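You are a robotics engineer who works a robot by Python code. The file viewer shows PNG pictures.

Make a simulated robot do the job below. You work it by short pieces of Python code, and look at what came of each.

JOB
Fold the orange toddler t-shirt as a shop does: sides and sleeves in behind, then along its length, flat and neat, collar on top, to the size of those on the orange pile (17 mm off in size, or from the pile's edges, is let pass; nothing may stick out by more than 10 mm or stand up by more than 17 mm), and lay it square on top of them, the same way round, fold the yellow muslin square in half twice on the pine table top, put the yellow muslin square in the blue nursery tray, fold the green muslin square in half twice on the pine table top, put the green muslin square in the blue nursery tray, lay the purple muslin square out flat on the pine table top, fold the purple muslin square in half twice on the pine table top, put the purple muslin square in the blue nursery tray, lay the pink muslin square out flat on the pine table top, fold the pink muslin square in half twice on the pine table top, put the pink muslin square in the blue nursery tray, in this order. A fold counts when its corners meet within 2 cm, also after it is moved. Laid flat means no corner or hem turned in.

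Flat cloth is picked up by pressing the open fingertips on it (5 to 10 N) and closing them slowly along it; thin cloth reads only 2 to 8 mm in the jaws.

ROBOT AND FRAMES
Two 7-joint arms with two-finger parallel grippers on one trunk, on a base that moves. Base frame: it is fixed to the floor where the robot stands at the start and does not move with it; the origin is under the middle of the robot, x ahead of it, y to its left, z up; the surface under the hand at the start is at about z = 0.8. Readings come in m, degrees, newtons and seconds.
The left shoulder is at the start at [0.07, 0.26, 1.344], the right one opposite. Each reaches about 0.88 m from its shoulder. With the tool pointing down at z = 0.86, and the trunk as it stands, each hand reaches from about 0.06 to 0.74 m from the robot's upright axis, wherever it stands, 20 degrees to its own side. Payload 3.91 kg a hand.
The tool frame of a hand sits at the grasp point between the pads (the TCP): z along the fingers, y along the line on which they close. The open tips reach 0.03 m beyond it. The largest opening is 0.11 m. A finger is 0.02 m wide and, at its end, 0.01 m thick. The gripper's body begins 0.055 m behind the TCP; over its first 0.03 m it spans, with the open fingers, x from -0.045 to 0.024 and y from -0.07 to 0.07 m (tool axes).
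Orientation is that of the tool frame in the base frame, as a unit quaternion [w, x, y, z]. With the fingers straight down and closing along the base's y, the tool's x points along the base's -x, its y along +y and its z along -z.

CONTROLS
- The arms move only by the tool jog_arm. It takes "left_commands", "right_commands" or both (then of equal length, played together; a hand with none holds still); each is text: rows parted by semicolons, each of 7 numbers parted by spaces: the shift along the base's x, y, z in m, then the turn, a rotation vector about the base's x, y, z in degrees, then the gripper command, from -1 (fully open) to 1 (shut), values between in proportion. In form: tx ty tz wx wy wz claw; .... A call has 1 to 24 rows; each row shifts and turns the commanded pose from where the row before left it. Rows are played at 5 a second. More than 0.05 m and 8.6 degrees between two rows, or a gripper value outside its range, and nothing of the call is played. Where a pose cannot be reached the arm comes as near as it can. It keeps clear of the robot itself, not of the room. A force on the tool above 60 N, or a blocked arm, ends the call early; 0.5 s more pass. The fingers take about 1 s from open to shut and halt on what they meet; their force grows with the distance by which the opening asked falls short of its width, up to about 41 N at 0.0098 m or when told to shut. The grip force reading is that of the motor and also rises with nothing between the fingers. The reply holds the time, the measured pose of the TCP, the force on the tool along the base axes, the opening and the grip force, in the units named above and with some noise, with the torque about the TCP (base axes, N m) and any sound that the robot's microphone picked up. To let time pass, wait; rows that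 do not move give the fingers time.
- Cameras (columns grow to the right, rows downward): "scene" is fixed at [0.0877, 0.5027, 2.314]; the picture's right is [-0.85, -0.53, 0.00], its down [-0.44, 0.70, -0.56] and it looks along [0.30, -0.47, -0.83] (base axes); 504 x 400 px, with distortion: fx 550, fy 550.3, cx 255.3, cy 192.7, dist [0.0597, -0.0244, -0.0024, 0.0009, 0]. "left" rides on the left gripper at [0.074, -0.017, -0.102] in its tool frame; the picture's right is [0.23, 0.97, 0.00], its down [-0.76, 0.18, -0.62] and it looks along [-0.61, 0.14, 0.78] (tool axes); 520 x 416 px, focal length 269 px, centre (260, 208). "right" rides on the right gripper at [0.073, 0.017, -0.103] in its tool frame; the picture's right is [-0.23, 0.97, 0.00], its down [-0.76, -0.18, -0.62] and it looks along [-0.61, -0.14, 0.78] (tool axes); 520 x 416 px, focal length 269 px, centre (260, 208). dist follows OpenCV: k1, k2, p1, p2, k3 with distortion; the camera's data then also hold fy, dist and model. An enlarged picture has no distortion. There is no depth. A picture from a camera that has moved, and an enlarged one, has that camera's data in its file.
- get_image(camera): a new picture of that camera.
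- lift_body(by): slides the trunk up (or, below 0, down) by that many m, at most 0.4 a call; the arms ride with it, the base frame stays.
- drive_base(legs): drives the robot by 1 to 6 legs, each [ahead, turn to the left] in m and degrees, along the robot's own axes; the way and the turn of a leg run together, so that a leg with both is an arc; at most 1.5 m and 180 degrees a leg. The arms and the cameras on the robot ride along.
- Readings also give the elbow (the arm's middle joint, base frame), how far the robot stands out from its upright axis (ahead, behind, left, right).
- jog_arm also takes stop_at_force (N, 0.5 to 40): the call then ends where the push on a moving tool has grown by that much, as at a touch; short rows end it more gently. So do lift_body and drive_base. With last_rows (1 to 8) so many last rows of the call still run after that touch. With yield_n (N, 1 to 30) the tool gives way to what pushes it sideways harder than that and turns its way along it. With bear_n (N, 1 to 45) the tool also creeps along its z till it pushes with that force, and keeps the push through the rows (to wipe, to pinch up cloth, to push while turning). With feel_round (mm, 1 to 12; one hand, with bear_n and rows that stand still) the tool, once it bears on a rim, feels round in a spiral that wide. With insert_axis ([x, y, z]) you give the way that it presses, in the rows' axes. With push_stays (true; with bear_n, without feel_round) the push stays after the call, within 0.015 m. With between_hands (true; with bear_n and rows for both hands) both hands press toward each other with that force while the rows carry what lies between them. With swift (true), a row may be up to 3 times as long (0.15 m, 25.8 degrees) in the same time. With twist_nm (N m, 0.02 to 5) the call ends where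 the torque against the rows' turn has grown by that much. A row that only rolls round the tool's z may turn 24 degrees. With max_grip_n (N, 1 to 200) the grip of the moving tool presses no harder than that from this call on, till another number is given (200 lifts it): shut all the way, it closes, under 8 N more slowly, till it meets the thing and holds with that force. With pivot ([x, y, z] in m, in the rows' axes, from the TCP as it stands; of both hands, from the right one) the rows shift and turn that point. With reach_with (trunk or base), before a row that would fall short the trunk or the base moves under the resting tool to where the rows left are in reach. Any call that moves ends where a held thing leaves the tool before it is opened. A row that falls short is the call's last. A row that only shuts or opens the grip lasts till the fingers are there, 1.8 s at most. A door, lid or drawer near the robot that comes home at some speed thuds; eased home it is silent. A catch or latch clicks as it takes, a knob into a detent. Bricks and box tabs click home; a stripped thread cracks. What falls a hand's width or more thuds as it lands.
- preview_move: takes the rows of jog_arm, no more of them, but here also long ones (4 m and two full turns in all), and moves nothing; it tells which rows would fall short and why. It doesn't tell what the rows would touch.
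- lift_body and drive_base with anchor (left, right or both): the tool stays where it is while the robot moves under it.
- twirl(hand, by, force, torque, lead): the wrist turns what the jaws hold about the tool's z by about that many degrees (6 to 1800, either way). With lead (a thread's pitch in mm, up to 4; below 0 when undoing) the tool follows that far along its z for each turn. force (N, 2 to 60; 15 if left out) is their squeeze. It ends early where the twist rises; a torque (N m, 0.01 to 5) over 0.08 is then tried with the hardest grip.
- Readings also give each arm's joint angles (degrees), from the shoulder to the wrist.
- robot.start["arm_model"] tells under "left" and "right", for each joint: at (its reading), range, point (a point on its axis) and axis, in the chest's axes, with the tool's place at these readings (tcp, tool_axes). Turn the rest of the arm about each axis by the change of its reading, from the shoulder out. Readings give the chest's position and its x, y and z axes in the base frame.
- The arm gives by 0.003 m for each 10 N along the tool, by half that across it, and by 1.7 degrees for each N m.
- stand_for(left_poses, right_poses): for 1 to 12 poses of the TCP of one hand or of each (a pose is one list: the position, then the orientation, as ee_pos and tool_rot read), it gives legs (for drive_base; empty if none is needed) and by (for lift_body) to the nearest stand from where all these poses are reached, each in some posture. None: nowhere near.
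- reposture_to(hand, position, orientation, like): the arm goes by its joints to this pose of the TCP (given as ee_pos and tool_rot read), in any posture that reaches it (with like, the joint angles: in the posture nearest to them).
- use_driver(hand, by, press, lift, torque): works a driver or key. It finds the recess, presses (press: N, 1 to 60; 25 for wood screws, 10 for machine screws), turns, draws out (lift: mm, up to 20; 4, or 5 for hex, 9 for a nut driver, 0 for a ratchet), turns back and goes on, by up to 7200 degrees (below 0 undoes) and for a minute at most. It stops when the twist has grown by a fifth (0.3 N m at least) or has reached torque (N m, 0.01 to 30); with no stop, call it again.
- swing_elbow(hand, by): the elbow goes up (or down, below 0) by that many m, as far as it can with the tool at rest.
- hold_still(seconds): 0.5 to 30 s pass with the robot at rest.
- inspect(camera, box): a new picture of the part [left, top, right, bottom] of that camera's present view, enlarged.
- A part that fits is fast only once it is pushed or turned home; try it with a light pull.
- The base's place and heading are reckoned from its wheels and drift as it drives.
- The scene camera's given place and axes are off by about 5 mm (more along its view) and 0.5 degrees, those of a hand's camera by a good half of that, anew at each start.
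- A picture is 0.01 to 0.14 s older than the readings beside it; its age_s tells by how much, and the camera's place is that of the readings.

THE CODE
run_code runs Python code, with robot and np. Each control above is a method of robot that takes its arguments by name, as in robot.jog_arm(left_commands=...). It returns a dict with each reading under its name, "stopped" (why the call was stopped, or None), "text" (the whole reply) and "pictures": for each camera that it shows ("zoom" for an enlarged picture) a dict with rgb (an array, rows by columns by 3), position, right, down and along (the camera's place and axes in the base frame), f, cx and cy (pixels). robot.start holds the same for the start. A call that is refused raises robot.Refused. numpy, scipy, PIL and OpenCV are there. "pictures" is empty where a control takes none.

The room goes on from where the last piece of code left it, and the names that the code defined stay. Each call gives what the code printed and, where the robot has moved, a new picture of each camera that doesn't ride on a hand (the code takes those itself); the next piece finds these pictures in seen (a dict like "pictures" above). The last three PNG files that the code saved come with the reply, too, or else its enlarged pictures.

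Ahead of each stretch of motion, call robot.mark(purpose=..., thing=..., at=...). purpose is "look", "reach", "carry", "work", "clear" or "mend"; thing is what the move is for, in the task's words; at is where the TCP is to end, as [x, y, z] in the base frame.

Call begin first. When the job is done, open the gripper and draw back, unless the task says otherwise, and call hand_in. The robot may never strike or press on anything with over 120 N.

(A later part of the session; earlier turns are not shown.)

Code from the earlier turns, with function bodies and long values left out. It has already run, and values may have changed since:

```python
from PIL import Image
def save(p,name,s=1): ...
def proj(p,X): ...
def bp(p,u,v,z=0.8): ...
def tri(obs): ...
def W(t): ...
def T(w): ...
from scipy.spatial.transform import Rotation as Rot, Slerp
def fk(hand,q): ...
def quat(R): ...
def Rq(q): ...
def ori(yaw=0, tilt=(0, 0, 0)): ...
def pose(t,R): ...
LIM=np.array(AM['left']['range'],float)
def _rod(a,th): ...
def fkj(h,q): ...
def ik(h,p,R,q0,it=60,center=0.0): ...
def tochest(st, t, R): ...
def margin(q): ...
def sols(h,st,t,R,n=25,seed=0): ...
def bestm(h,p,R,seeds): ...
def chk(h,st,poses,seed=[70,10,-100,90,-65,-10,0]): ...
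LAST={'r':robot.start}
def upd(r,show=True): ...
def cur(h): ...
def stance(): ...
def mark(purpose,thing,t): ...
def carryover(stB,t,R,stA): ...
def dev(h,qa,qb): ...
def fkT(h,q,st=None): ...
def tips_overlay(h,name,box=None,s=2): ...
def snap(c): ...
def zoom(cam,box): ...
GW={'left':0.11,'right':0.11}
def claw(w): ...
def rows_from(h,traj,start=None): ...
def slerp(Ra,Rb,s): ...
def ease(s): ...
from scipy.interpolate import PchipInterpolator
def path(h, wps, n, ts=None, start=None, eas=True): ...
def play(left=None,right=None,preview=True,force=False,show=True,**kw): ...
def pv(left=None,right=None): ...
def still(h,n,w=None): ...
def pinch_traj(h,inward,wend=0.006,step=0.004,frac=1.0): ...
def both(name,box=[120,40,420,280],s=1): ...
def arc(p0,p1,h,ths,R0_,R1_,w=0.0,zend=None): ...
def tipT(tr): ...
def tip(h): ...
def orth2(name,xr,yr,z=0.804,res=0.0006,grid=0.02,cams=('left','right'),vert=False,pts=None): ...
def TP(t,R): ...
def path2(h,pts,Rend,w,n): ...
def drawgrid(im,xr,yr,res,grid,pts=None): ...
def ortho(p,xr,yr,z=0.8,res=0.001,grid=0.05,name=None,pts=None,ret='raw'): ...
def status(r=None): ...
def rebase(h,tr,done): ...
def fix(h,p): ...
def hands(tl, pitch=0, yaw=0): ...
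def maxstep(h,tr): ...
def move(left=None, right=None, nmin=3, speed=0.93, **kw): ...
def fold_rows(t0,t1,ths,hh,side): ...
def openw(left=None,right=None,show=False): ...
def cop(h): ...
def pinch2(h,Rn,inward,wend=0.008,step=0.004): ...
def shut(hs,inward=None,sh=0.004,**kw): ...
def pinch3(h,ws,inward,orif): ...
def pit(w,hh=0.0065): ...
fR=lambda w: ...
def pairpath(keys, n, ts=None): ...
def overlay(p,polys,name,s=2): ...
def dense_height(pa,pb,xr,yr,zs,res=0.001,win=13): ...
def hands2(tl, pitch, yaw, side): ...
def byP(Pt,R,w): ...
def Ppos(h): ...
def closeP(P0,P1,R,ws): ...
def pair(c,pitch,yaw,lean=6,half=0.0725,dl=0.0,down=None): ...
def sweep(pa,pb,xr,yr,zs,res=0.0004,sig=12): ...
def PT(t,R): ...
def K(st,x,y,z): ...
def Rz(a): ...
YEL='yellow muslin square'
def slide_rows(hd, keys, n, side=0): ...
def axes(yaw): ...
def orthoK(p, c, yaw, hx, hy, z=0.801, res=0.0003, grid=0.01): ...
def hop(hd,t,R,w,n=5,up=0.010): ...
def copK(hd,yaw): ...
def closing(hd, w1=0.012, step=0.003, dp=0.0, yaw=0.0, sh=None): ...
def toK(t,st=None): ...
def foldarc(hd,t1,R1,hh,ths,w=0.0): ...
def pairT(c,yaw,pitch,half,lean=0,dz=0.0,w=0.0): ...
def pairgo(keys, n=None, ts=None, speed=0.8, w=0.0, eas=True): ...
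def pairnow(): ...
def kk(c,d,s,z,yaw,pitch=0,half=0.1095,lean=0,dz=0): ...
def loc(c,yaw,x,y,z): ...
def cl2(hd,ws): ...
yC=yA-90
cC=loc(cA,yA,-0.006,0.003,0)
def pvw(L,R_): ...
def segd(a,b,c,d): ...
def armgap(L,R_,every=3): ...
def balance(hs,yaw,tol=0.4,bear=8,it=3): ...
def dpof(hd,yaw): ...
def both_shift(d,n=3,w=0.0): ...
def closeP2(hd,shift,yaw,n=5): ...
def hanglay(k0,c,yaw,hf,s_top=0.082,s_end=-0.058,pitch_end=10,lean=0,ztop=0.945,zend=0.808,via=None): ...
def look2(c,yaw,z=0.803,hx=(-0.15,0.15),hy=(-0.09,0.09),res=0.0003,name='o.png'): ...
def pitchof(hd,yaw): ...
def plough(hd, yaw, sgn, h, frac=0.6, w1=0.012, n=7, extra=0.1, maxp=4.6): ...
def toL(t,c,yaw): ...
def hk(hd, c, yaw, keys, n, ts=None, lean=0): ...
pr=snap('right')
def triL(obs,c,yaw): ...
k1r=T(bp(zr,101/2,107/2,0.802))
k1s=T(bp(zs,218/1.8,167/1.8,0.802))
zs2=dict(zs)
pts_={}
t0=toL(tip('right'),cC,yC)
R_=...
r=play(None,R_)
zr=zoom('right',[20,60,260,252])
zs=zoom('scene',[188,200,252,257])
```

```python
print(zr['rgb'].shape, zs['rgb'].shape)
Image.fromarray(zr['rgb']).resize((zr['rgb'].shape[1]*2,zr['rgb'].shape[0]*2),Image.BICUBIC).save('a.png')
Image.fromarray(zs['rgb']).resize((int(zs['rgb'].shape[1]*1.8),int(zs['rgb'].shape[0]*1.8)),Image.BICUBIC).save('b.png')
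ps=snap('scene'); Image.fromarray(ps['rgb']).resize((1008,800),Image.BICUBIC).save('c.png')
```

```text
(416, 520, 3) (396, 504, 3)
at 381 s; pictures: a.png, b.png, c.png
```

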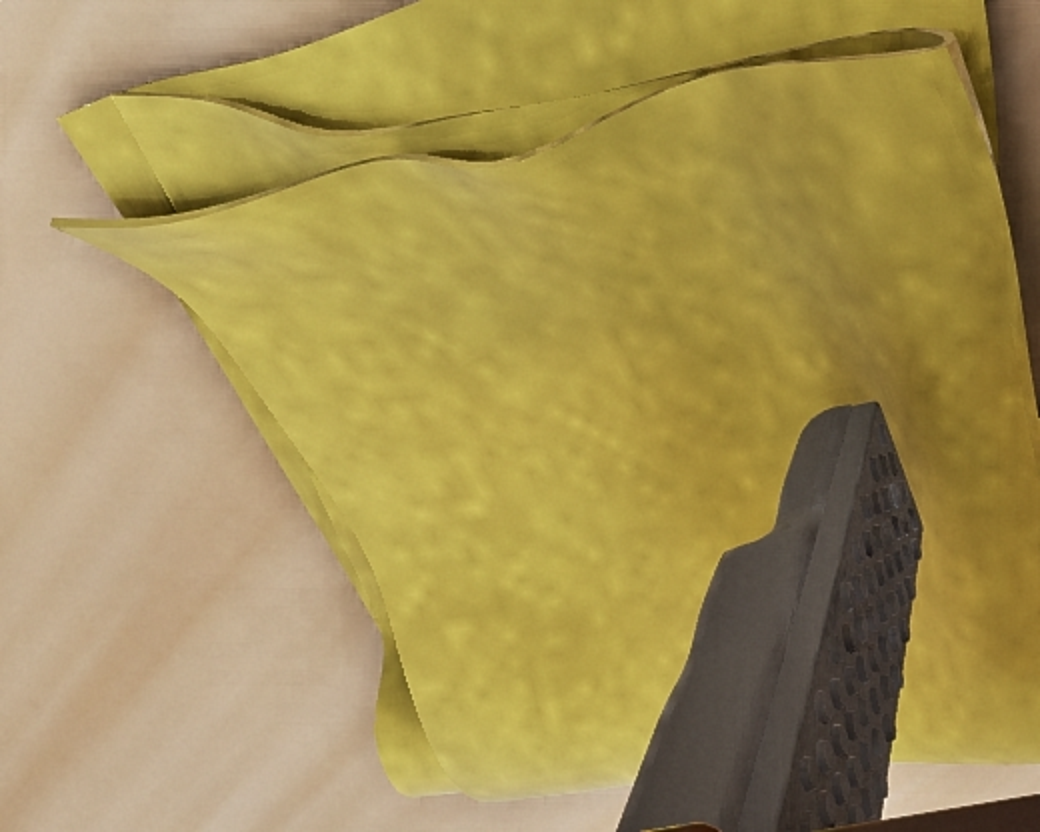

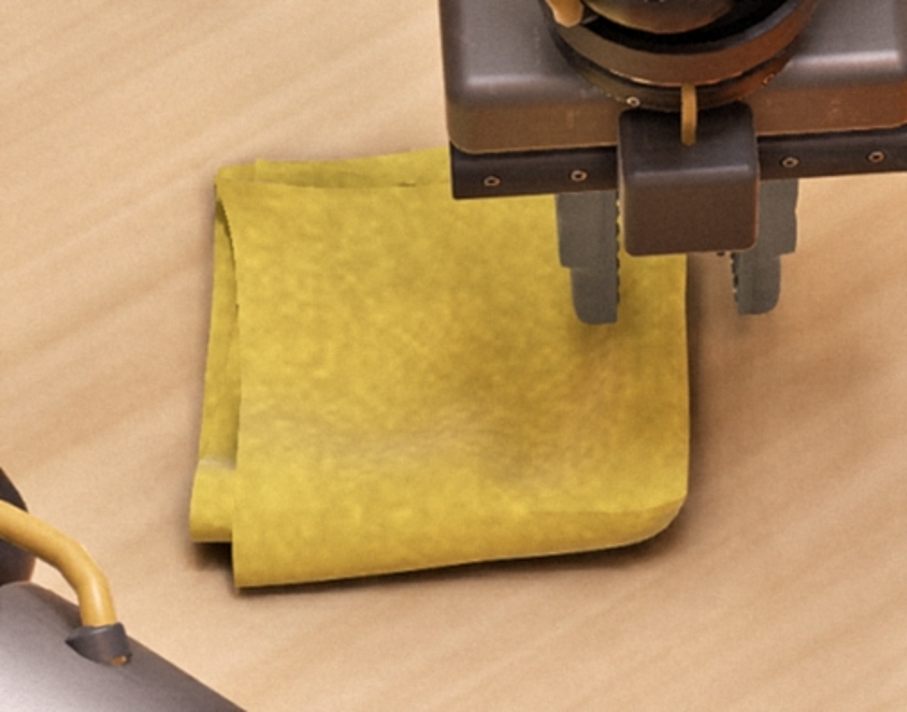

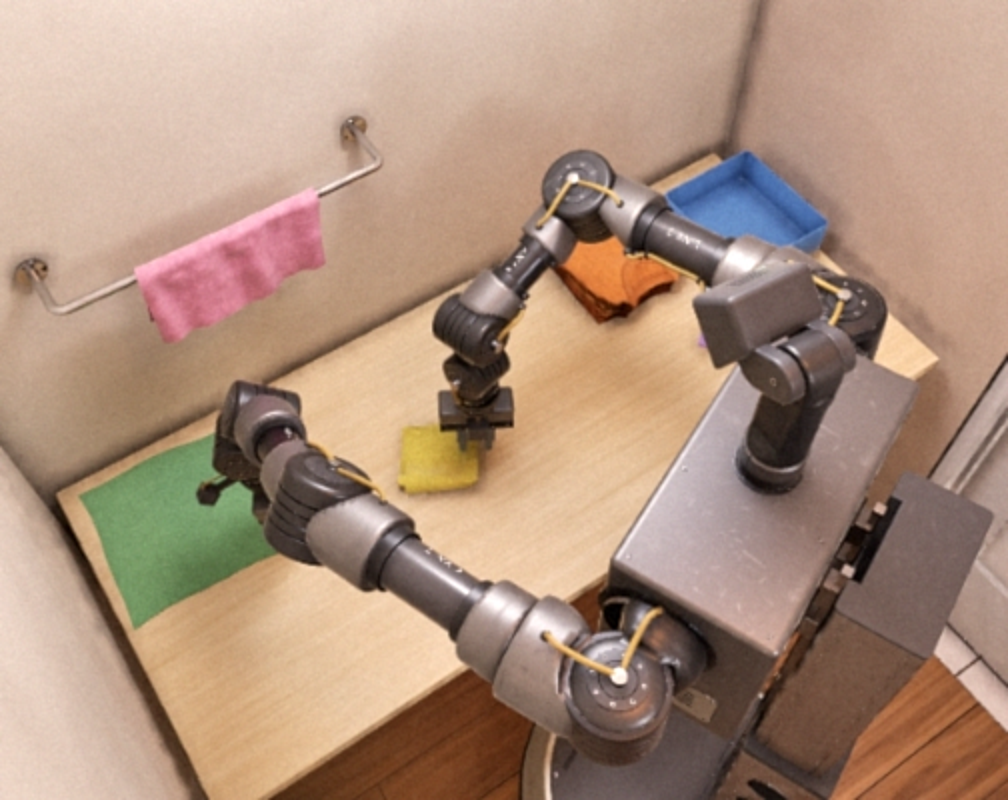

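```python
def pz(p,s): return ((p[0]+0.5)/s-0.5,(p[1]+0.5)/s-0.5)
A_={'K1':((58,117),(219,168)),'K3':((110,96),(257,160)),'K4':((52,221),(217,181))}
res={}
for k,(a,b) in A_.items():
    try:
        X,e=triL([(zr,*pz(a,2)),(zs,*pz(b,1.8))],cC,yC)
    except Exception as ex:
        X,e=triL([(zr,pz(a,2)),(zs,pz(b,1.8))],cC,yC)
    res[k]=X; print(k,X,e)
for a in res:
    for b in res:
        if a<b: print(a,b,np.linalg.norm(res[a]-res[b]).round(4))
```

```text
K1 [0.146 0.038 0.806] [0.0014, 0.0014]
K3 [0.146 0.028 0.807] [0.0016, 0.0016]
K4 [0.136 0.038 0.816] [0.0019, 0.0019]
K1 K3 0.01
K1 K4 0.0144
K3 K4 0.0171
at 381 s; pictures: none, as the robot has not moved
```

```python
zt=zoom('scene',(325,65,425,145)); Image.fromarray(zt['rgb']).resize((1008,int(zt['rgb'].shape[0]*1008/zt['rgb'].shape[1])),Image.BICUBIC).save('a.png'); print(zt['rgb'].shape)
r=LAST['r']; print(stance(), T(r['right_elbow']) if 'right_elbow' in r else [k for k in r if 'elbow' in k])
print([ (k, np.round(T(r[k]),3)) for k in r if 'elbow' in k], r['right_joint angles'])
```

```text
(396, 504, 3)
(np.float64(0.13309735743389006), np.float64(-0.03980582173646604), np.float64(22.92275082305625), np.float64(1.2724)) [ 0.666 -0.165  1.229]
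[('left_elbow', array([0.451, 0.359, 1.244])), ('right_elbow', array([ 0.666, -0.165,  1.229]))] [85.3, 13.8, -115.1, 94.5, -63.0, -8.1, 42.1]
at 381 s; pictures: a.png
```

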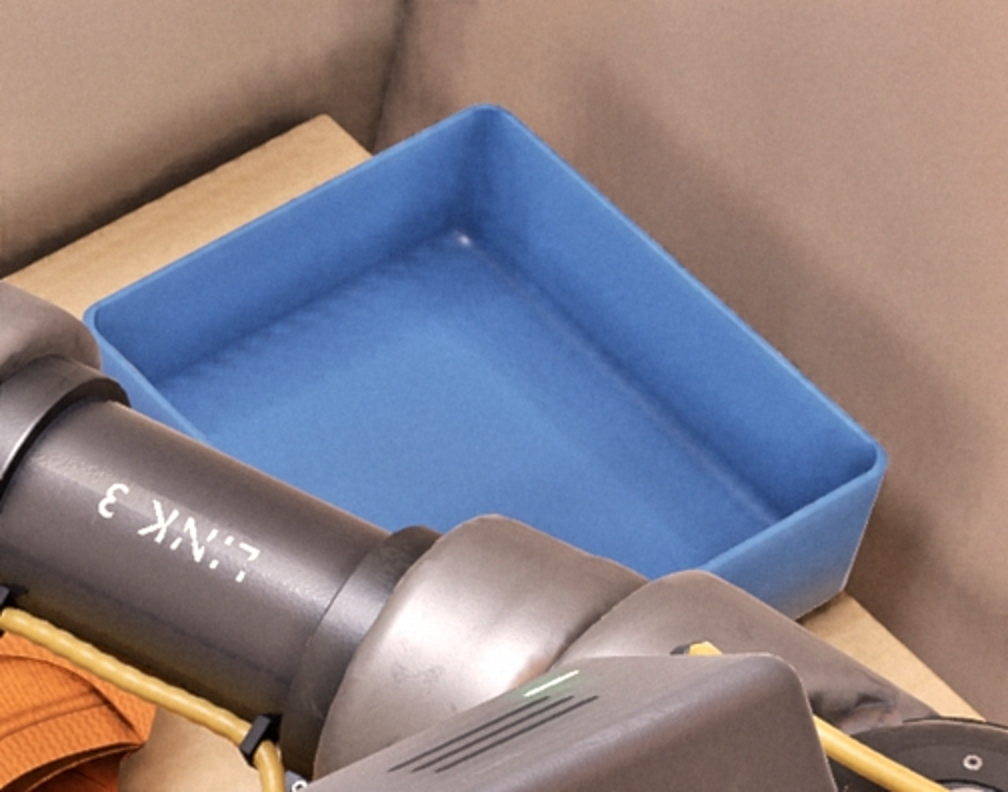

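```python
for nm,p,z in [('FR rim',(487,98),0.875),('FL rim',(75,318),0.875),('NR rim',(893,460),0.875),('NR foot',(845,592),0.80),('FR floor',(462,240),0.805),('FL floor',(160,385),0.805),('NR floor',(785,520),0.805)]:
    print(nm,T(bp(zt,*pz(p,2),z)).round(3))
st=stance(); print(LIM)
q0=LAST['r']['right_joint angles']
def poses(keys): 
    return [(TP((u,v,z),hands2(0,pt,yw,1)),hands2(0,pt,yw,1)) for u,v,z,yw,pt in keys]
for yw in (0,-20):
  print('yaw',yw)
  chk('right',st,poses([(0.633,0.048,0.81,61,5),(0.66,0.0,0.96,55,0),(0.72,-0.25,1.04,30,0),(0.80,-0.50,1.03,yw,10),(0.83,-0.59,0.95,yw,10),(0.76,-0.59,0.86,yw,10),(0.69,-0.59,0.812,yw,8)]),seed=q0)
```

```text
FR rim [ 0.855 -0.697  0.875]
FL rim [ 0.854 -0.501  0.875]
NR rim [ 0.639 -0.697  0.875]
NR foot [ 0.641 -0.7    0.8  ]
FR floor [ 0.851 -0.697  0.805]
FL floor [ 0.857 -0.554  0.805]
NR floor [ 0.677 -0.702  0.805]
[[ -66.  170.]
 [ -23.  147.]
 [-147.  147.]
 [   2.  144.]
 [ -84.   84.]
 [-115.  115.]
 [-172.  172.]]
yaw 0
   right [0.632 0.046 0.84 ] q [  79.   17. -108.   94.  -66.  -15.   37.] err 0.000 m 18 elb [ 0.66 -0.19  1.19]
   right [0.66 0.   0.99] q [ 103.   22. -115.  106.  -67.    6.   51.] err 0.000 m 16 elb [ 0.67 -0.22  1.34]
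   right [ 0.72 -0.25  1.07] q [ 121.   57. -122.  112.  -79.   13.   44.] err 0.000 m 5 elb [ 0.6  -0.45  1.37]
   right [ 0.795 -0.5    1.06 ] q [ 121.   80. -118.   80.  -84.    1.   22.] err 0.000 m 0 elb [ 0.52 -0.56  1.31]
   right [ 0.825 -0.59   0.98 ] q [ 90.  76. -99.  50. -73.   6.  -2.] err 0.000 m 11 elb [ 0.55 -0.54  1.27]
   right [ 0.755 -0.59   0.89 ] q [ 58.  86. -83.  71. -56.   4.  10.] err 0.000 m 28 elb [ 0.49 -0.58  1.24]
   right [ 0.686 -0.59   0.842] q [ 35.  90. -77.  82. -41.   3.  17.] err 0.000 m 42 elb [ 0.47 -0.59  1.25]
yaw -20
   right [0.632 0.046 0.84 ] q [  79.   17. -108.   94.  -66.  -15.   37.] err 0.000 m 18 elb [ 0.66 -0.19  1.19]
   right [0.66 0.   0.99] q [ 103.   22. -115.  106.  -67.    6.   51.] err 0.000 m 16 elb [ 0.67 -0.22  1.34]
   right [ 0.72 -0.25  1.07] q [ 121.   57. -122.  112.  -79.   13.   44.] err 0.000 m 5 elb [ 0.6  -0.45  1.37]
   right [ 0.795 -0.498  1.06 ] q [ 124.   78. -123.   82.  -84.   -1.   45.] err 0.000 m 0 elb [ 0.53 -0.55  1.32]
   right [ 0.825 -0.588  0.98 ] q [ 90.  76. -99.  53. -74.   2.  21.] err 0.000 m 10 elb [ 0.55 -0.54  1.27]
   right [ 0.755 -0.588  0.89 ] q [ 59.  85. -83.  72. -58.  -0.  31.] err 0.000 m 26 elb [ 0.5  -0.58  1.24]
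   right [ 0.686 -0.589  0.842] q [ 37.  90. -77.  83. -44.  -1.  38.] err 0.000 m 39 elb [ 0.47 -0.59  1.25]
at 381 s; pictures: none, as the robot has not moved
```

```python
upd(robot.hold_still(seconds=1.5),show=False)
pl,pr=snap('left'),snap('right')
Image.fromarray(pr['rgb']).resize((1040,832),Image.BICUBIC).save('a.png')
Image.fromarray(np.hstack([orthoK(pl,cC,yC,(0.0,0.17),(-0.11,0.07),z=0.804,res=0.0003),orthoK(pr,cC,yC,(0.0,0.17),(-0.11,0.07),z=0.804,res=0.0003)])).save('b.png')
print(toL(tip('right'),cC,yC),GW,pitchof('right',yC+90))
```

```text
[ 0.087 -0.072  0.828] {'left': 0.046, 'right': np.float64(0.029)} 1.9478548295828977
at 382 s; pictures: scene, a.png, b.png
```

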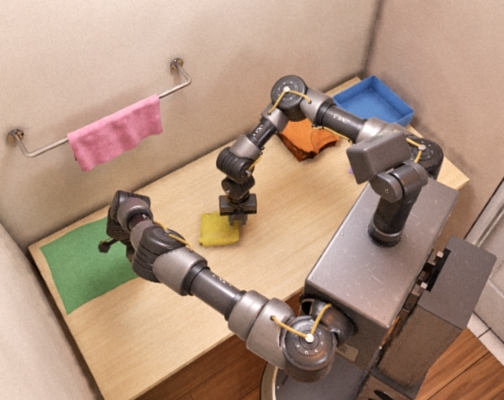

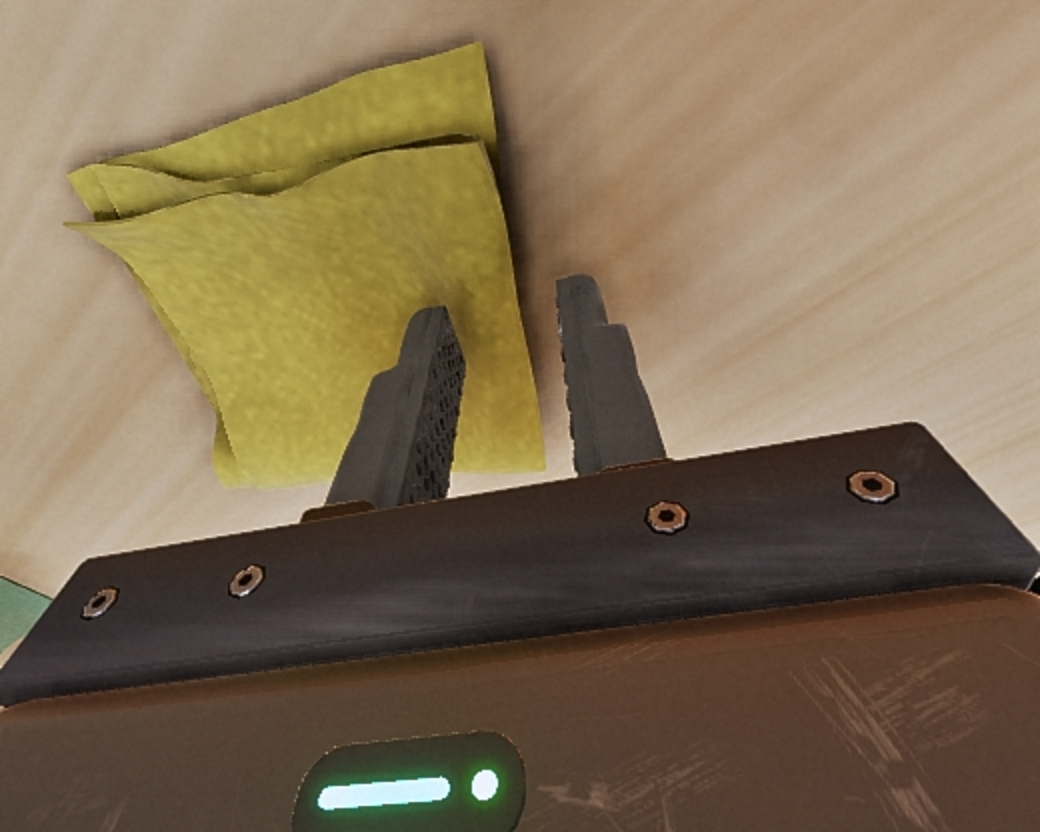

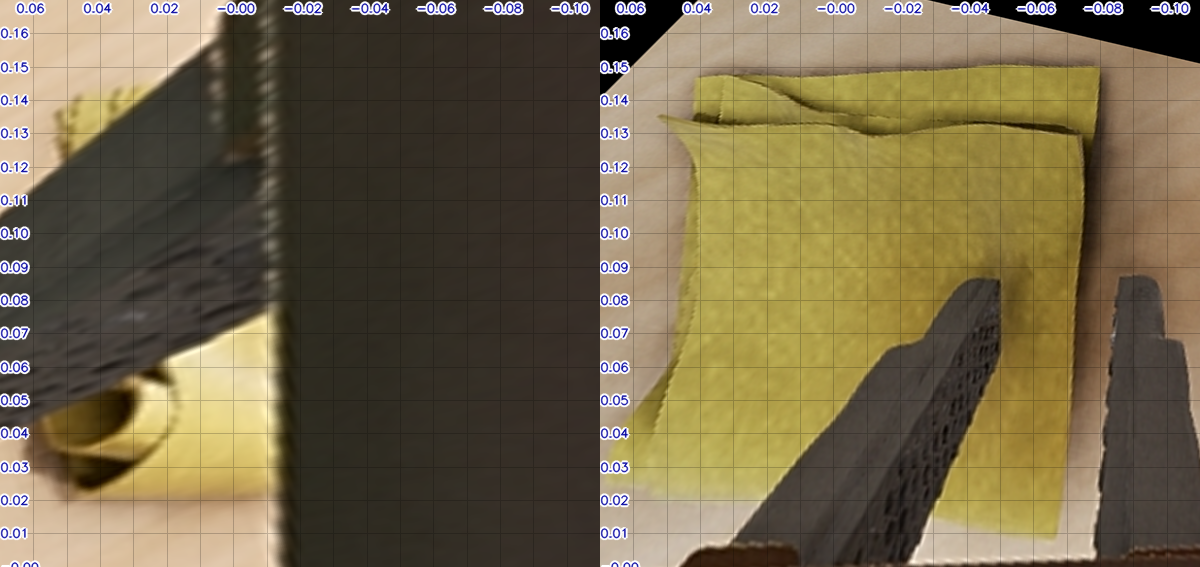

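```python
yG=yC+90; RG=hands2(0,5.3,yG,1)
tg=loc(cC,yC,0.085,-0.072,0.8065)
mark('reach','yellow muslin square',TP(tg,RG))
tr=[(TP(loc(cC,yC,x,-0.072,z),R),R,0.029) for x,z,R in [(0.083,0.823,hands2(0,3.5,yG,1)),(0.081,0.816,RG),(0.083,0.810,RG),(0.085,0.8065,RG)]]
play(None,tr,show=False)
print(toL(tip('right'),cC,yC),T(LAST['r']['right_ft_force']).round(1))
play(None,still('right',4),bear_n=8,show=False)
print(toL(tip('right'),cC,yC),T(LAST['r']['right_ft_force']).round(1),copK('right',yG),pitchof('right',yG))
pr=snap('right'); Image.fromarray(pr['rgb']).resize((1040,832),Image.BICUBIC).save('a.png')
```

```text
[ 0.085 -0.072  0.807] [ 0.2 -0.2  0.4]
[ 0.085 -0.072  0.803] [-0.2 -1.3  7.5] [-0.005 -0.003] 5.4350191416157205
at 385 s; pictures: scene, a.png
```

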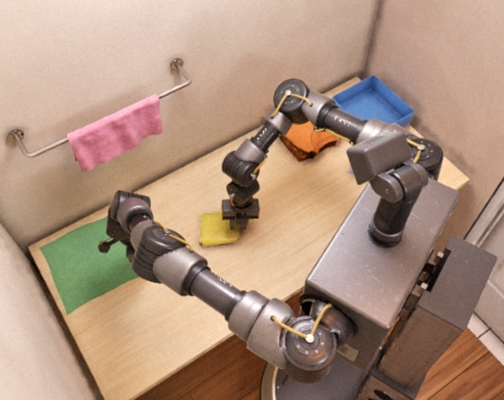

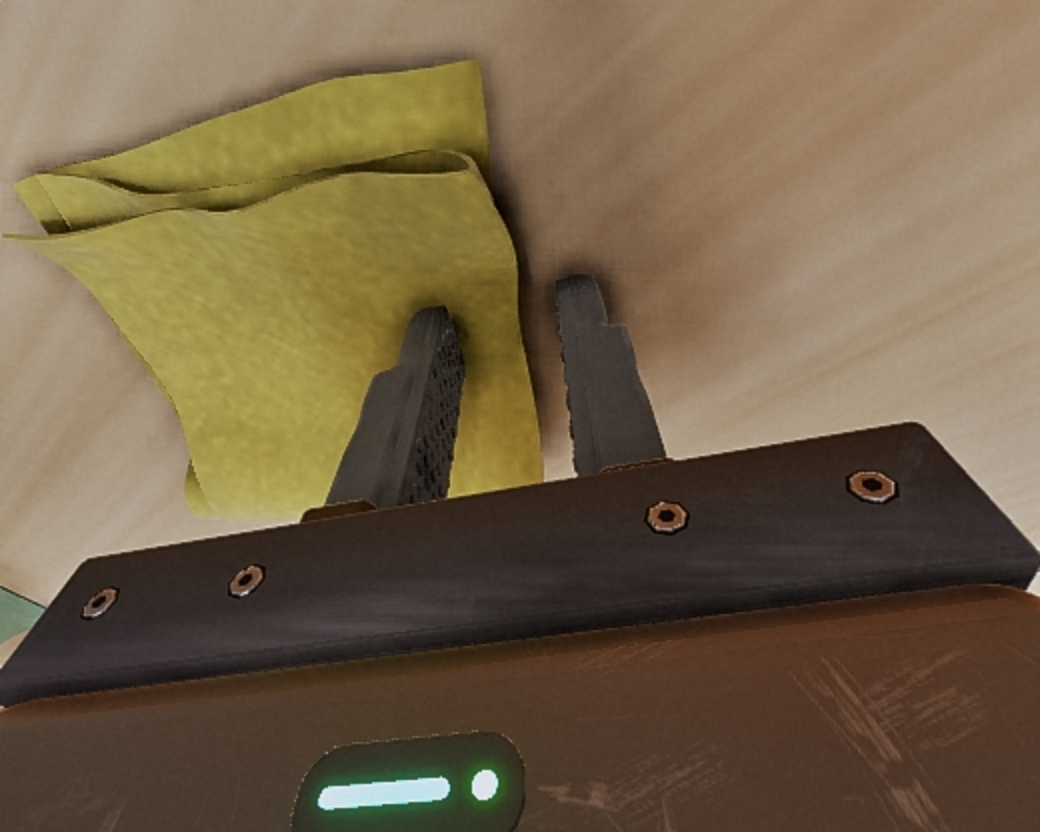

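```python
tr=plough('right',yG,+1,0.0037,frac=1.0,w1=0.011,n=6,extra=0.0,maxp=8.5)
p,R,_=tr[-1]; a,b=axes(yG)
tr+=[(p+a*0.002,R,0.0)]
play(None,tr,bear_n=8,show=False)
r=LAST['r']; print(toL(tip('right'),cC,yC),T(r['right_ft_force']).round(1),copK('right',yG),pitchof('right',yG),r['right_grip_width'],r.get('right_grip_force'))
pr=snap('right'); Image.fromarray(pr['rgb']).resize((1040,832),Image.BICUBIC).save('a.png')
zs=zoom('scene',(185,195,265,258)); Image.fromarray(zs['rgb']).resize((907,int(zs['rgb'].shape[0]*1.8)),Image.BICUBIC).save('b.png')
```

```text
[ 0.085 -0.061  0.803] [-1.4 -2.   7.8] [0.016 0.004] 8.262735300527632 0.0084 None
at 387 s; pictures: scene, a.png, b.png
```

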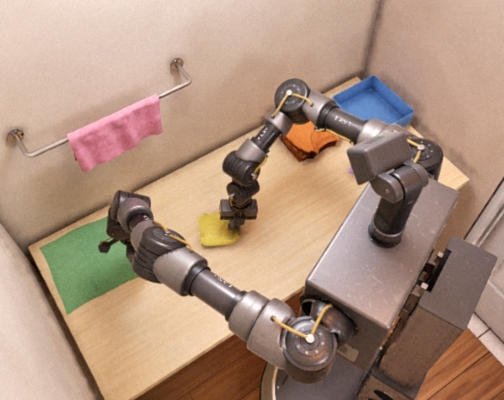

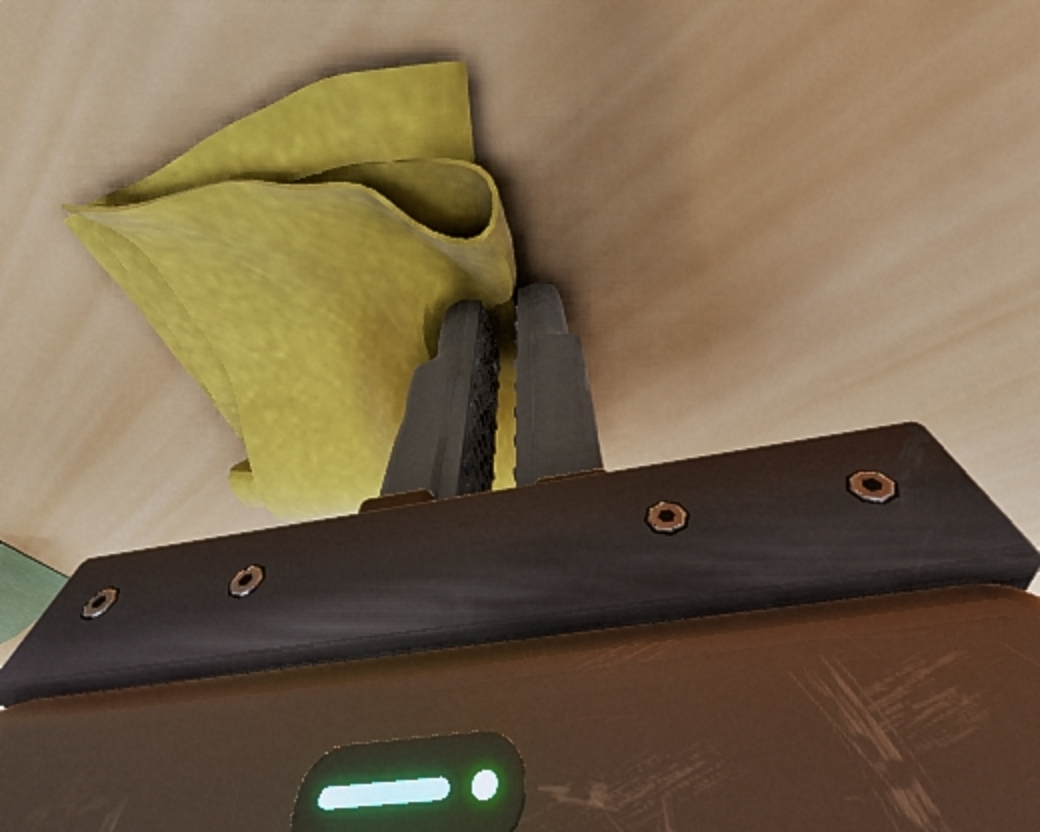

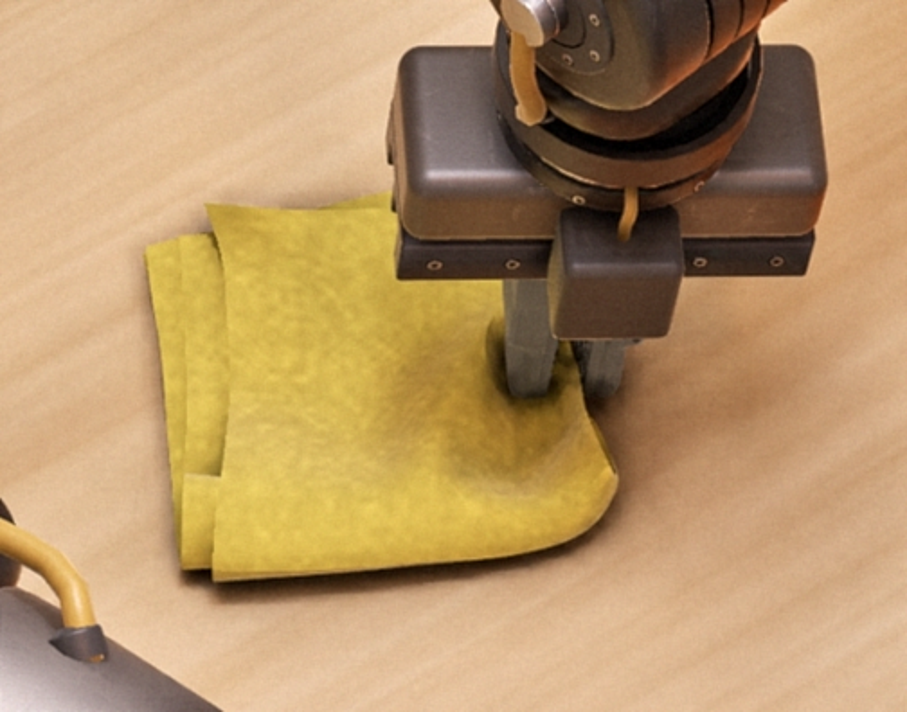

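```python
zr=zoom('right',(10,70,130,166)); Image.fromarray(zr['rgb']).resize((1040,832),Image.BICUBIC).save('a.png')
pl=snap('left'); Image.fromarray(pl['rgb']).resize((1040,832),Image.BICUBIC).save('b.png')
Image.fromarray(orthoK(zs,cC,yC,(0.0,0.17),(-0.10,0.08),z=0.804,res=0.00022)).save('c.png')
print(LAST['r']['text'][:900])
```

```text
time: 386.7
left_ee_pos: [0.7418, 0.0406, 0.8898]
left_tool_rot: [0.031, 0.943, 0.318, -0.097]
left_ft_force: [0.4, -0.1, -0.4]
left_wrist_torque: [0.01, 0.07, 0.0]
left_grip_width: 0.0464
left_gripper_force: 0.0
left_joint angles: [89.1, 0.8, -134.0, 44.7, -55.0, 40.6, 1.9]
left_elbow: [0.558, 0.144, 1.244]
right_ee_pos: [0.6024, -0.2087, 0.8332]
right_tool_rot: [-0.064, 0.893, -0.443, 0.033]
right_ft_force: [-2.1, -1.3, 7.8]
right_wrist_torque: [0.08, -0.05, 0.0]
right_grip_width: 0.0084
right_gripper_force: 21.5
right_joint angles: [82.5, 15.6, -116.6, 94.9, -55.6, -14.9, 39.1]
right_elbow: [0.536, -0.434, 1.209]
right joints allow a turn about the tool's z of: [140.0, -220.0]
trunk travel left (down, up): [-0.783, 0.157]
robot x, y, heading: [0.1071, -0.092, -1.2]
stands out: [0.72, 0.28, 0.33, 0.41]
chest position: [0.1043, -0.0906, 1.2717]
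chest axes: [[0.9998, -0.0188, 0.0008], [0
at 387 s; pictures: a.png, b.png, c.png
```

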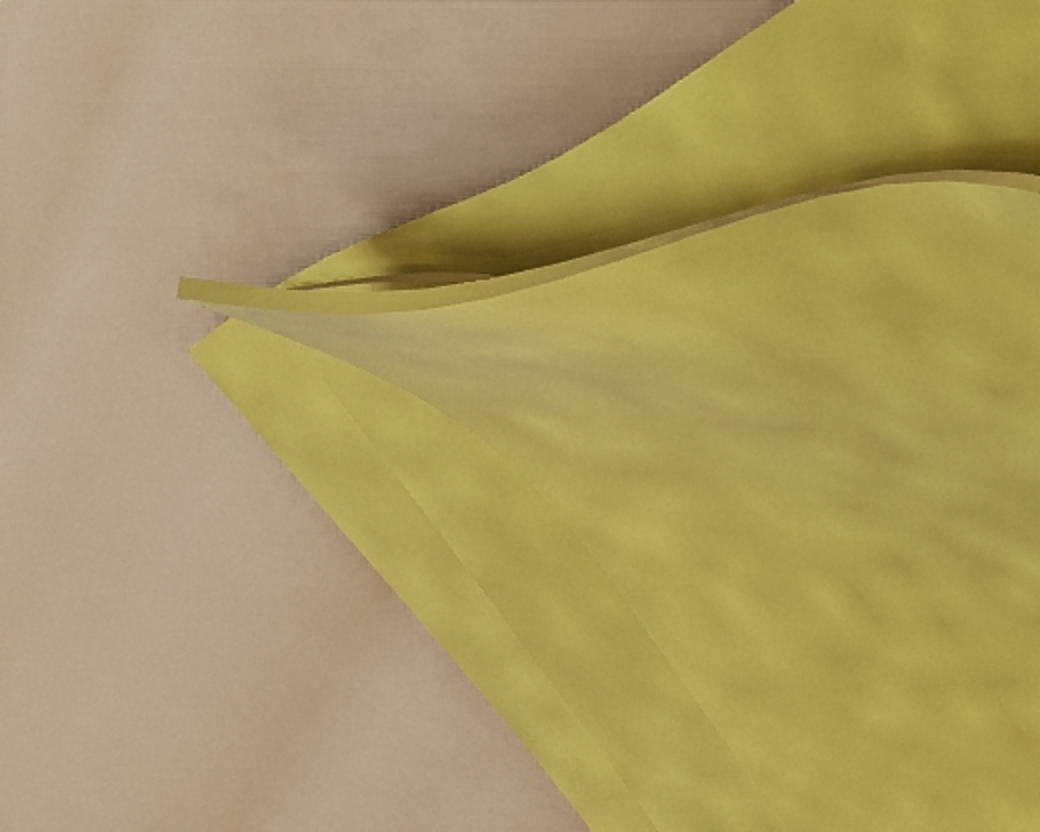

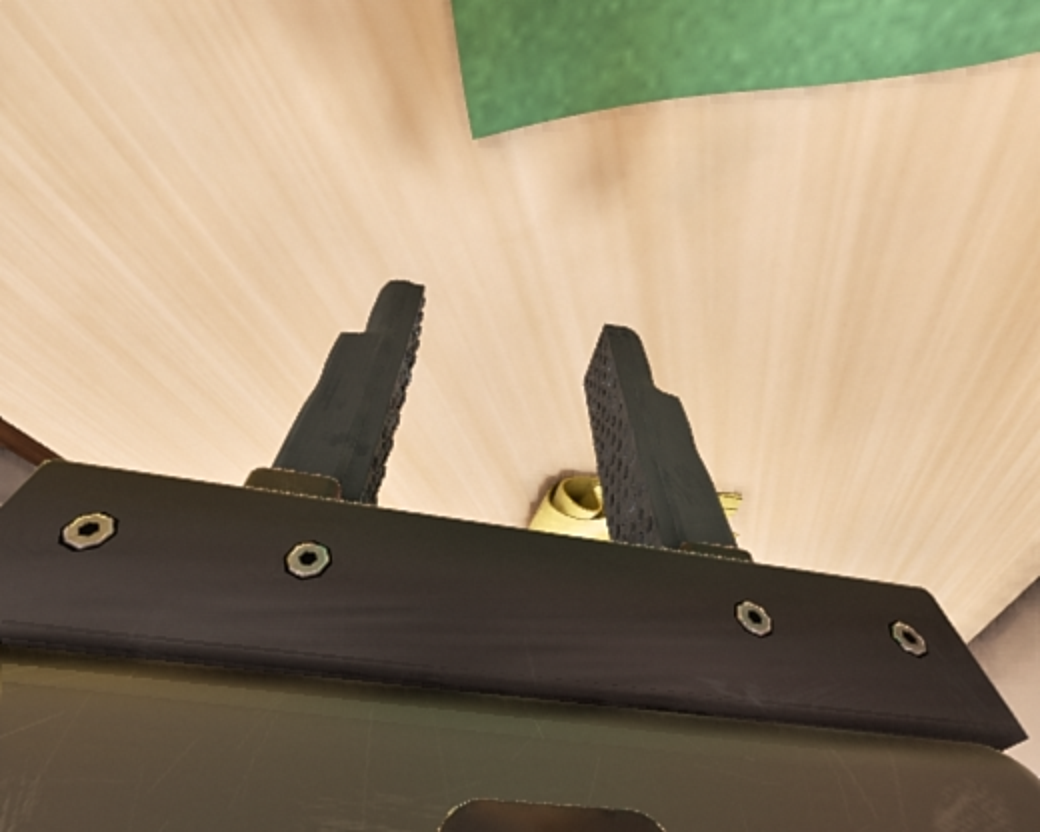

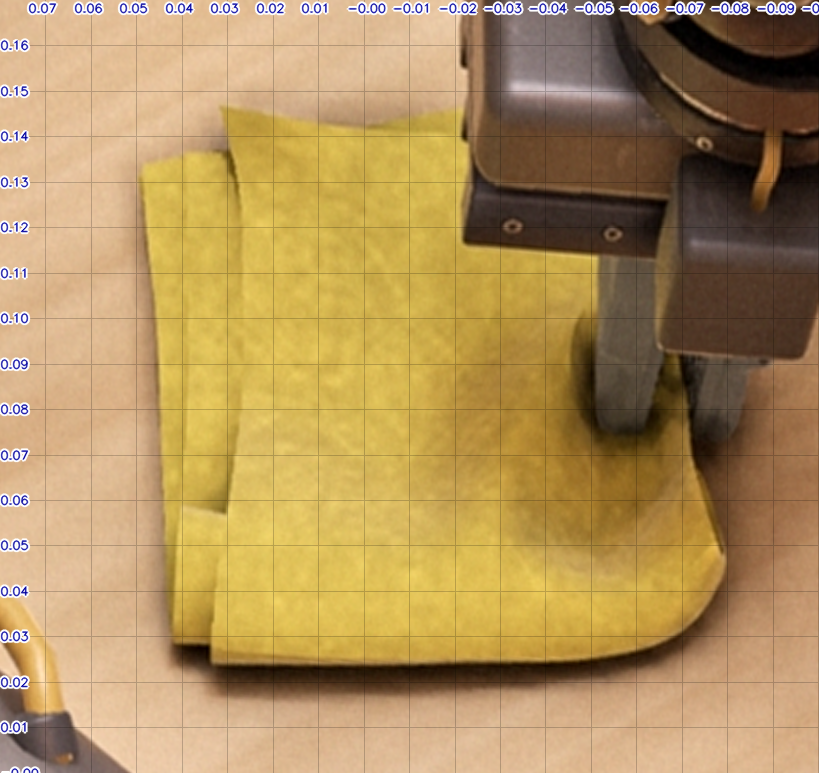

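```python
def go1(hd,keys,speed=0.6,w=None,lean=0,nmin=3,eas=True):
    # keys: (u,v,z,yaw,pitch[,w[,lean]]) of the tips; starts from the present pose
    side=0 if hd=='left' else 1
    Kk=np.array([list(k)+[GW[hd] if w is None else w,lean][len(k)-5:] for k in keys],float)
    dd=np.maximum(np.linalg.norm(np.diff(Kk[:,:3],axis=0),axis=1),np.abs(np.diff(Kk[:,[3,4,6]],axis=0)).max(1)*0.004)+1e-4; ts=np.r_[0,np.cumsum(dd)/dd.sum()]
    f=PchipInterpolator(ts,Kk)
    for n in range(nmin,90):
        out=[]
        for i in range(1,n+1):
            k=f(ease(i/n) if eas else i/n); R=hands2(k[6],k[4],k[3],side); out.append((TP(k[:3],R),R,k[5]))
        if maxstep(hd,out)<speed: break
    return out
def now(hd):
    # (u,v,z,yaw,pitch,w,lean) of a hand, in the terms of hands2
    from scipy.optimize import least_squares
    side=0 if hd=='left' else 1; R=cur(hd)[1]; best=None
    for y0 in (-120,-60,0,60,120,180):
        s=least_squares(lambda x: Rot.from_matrix(hands2(x[2],x[1],x[0],side)@R.T).as_rotvec(),[y0,0,0])
        if s.cost<1e-9 and abs(s.x[1])<89 and (best is None or abs(s.x[0])<abs(best[0])): best=s.x
    return (*tip(hd),best[0],best[1],float(GW[hd]),best[2])
k0=now('right'); print(np.round(k0,3))
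keys=[k0,(k0[0]+0.006,k0[1]+0.010,0.86,60.5,6,0,0),(k0[0]+0.012,k0[1]+0.008,0.92,58,4,0,0),(0.665,0.03,0.965,53,4,0,0)]
tr=go1('right',keys,speed=0.55); print(len(tr))
mark('carry','yellow muslin square',TP((0.72,-0.615,0.81),hands2(0,8,0,1)))
play(None,tr)
pr=snap('right'); Image.fromarray(pr['rgb']).resize((1040,832),Image.BICUBIC).save('a.png')
c=proj(seen['scene'] if 'rgb' in seen.get('scene',{}) else ps,W(np.array([0.665,0.03,0.92]))); print(c)
zs=zoom('scene',(c[0]-40,c[1]-32,c[0]+40,c[1]+32)); Image.fromarray(zs['rgb']).resize((907,int(zs['rgb'].shape[0]*1.8)),Image.BICUBIC).save('b.png')
```

```text
[ 0.637  0.058  0.804 61.239  8.262  0.    -0.129]
9
t=389.0 stance [ 0.133 -0.04  22.923  1.271]
  l p [0.662 0.339 0.889] z [-0.1  -0.18 -0.98] x [ 0.47  0.86 -0.2 ] w 0.0464 g 0.1 F [ 0.5  0.  -0.3] q [  89    1 -134   45  -55   41    2] elb [0.45 0.36 1.24]
  r p [0.664 0.029 0.991] z [ 0.03  0.06 -1.  ] x [ 0.8  -0.6  -0.01] w 0.0021 g 41.0 F [ 0.1 -0.3 -0.4] q [ 100   21 -108  104  -71    2   52] elb [ 0.67 -0.21  1.32]
[236.184 199.485]
at 389 s; pictures: scene, a.png, b.png
```

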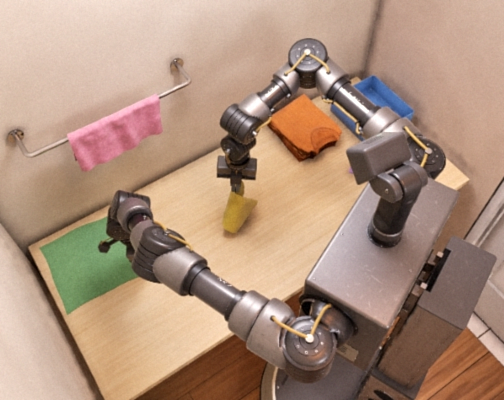

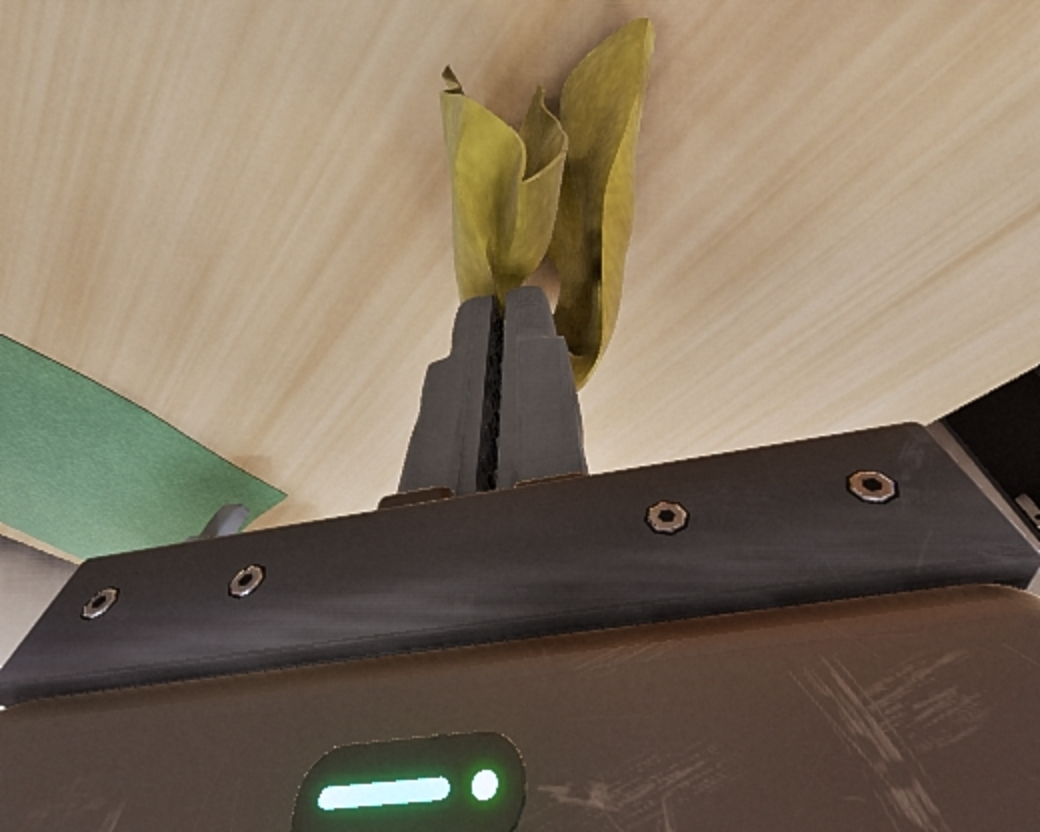

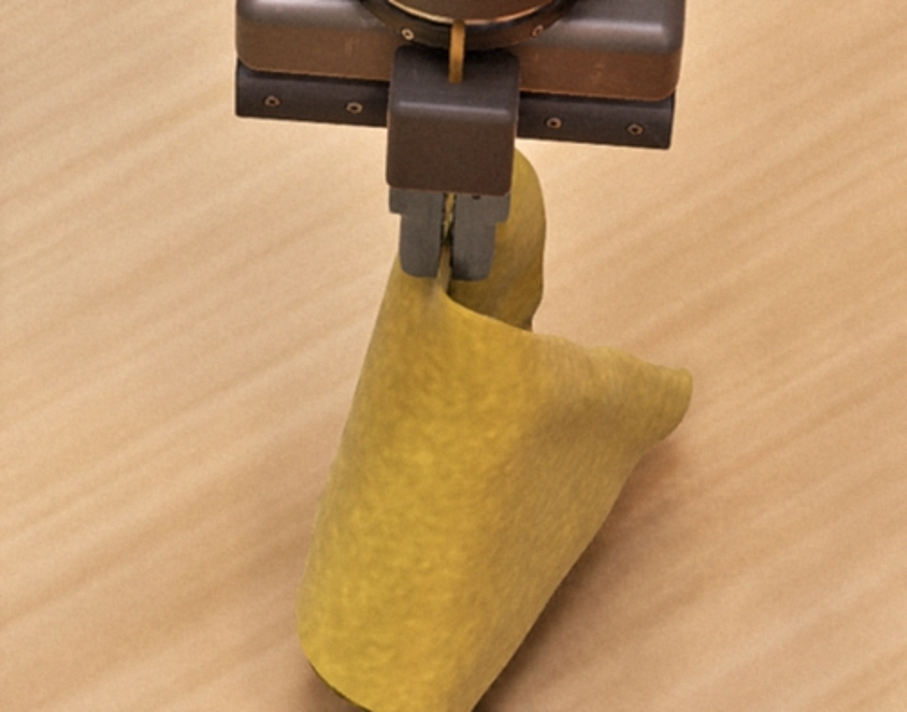

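```python
zs=zoom('scene',(190,172,290,252)); Image.fromarray(zs['rgb']).resize((907,int(zs['rgb'].shape[0]*1.8)),Image.BICUBIC).save('b.png')
zr=zoom('right',(170,0,400,210)); Image.fromarray(zr['rgb']).resize((zr['rgb'].shape[1]*2,zr['rgb'].shape[0]*2),Image.BICUBIC).save('a.png')
pl=snap('left'); Image.fromarray(pl['rgb']).resize((1040,832),Image.BICUBIC).save('c.png')
print(zr['rgb'].shape, zs['rgb'].shape, np.round(now('right'),3), np.round(now('left'),3))
```

```text
(416, 520, 3) (396, 504, 3) [ 0.665  0.03   0.961 52.746  3.875  0.     0.43 ] [  0.659   0.334   0.86  -28.748  -0.185   0.046  11.684]
at 390 s; pictures: b.png, a.png, c.png
```

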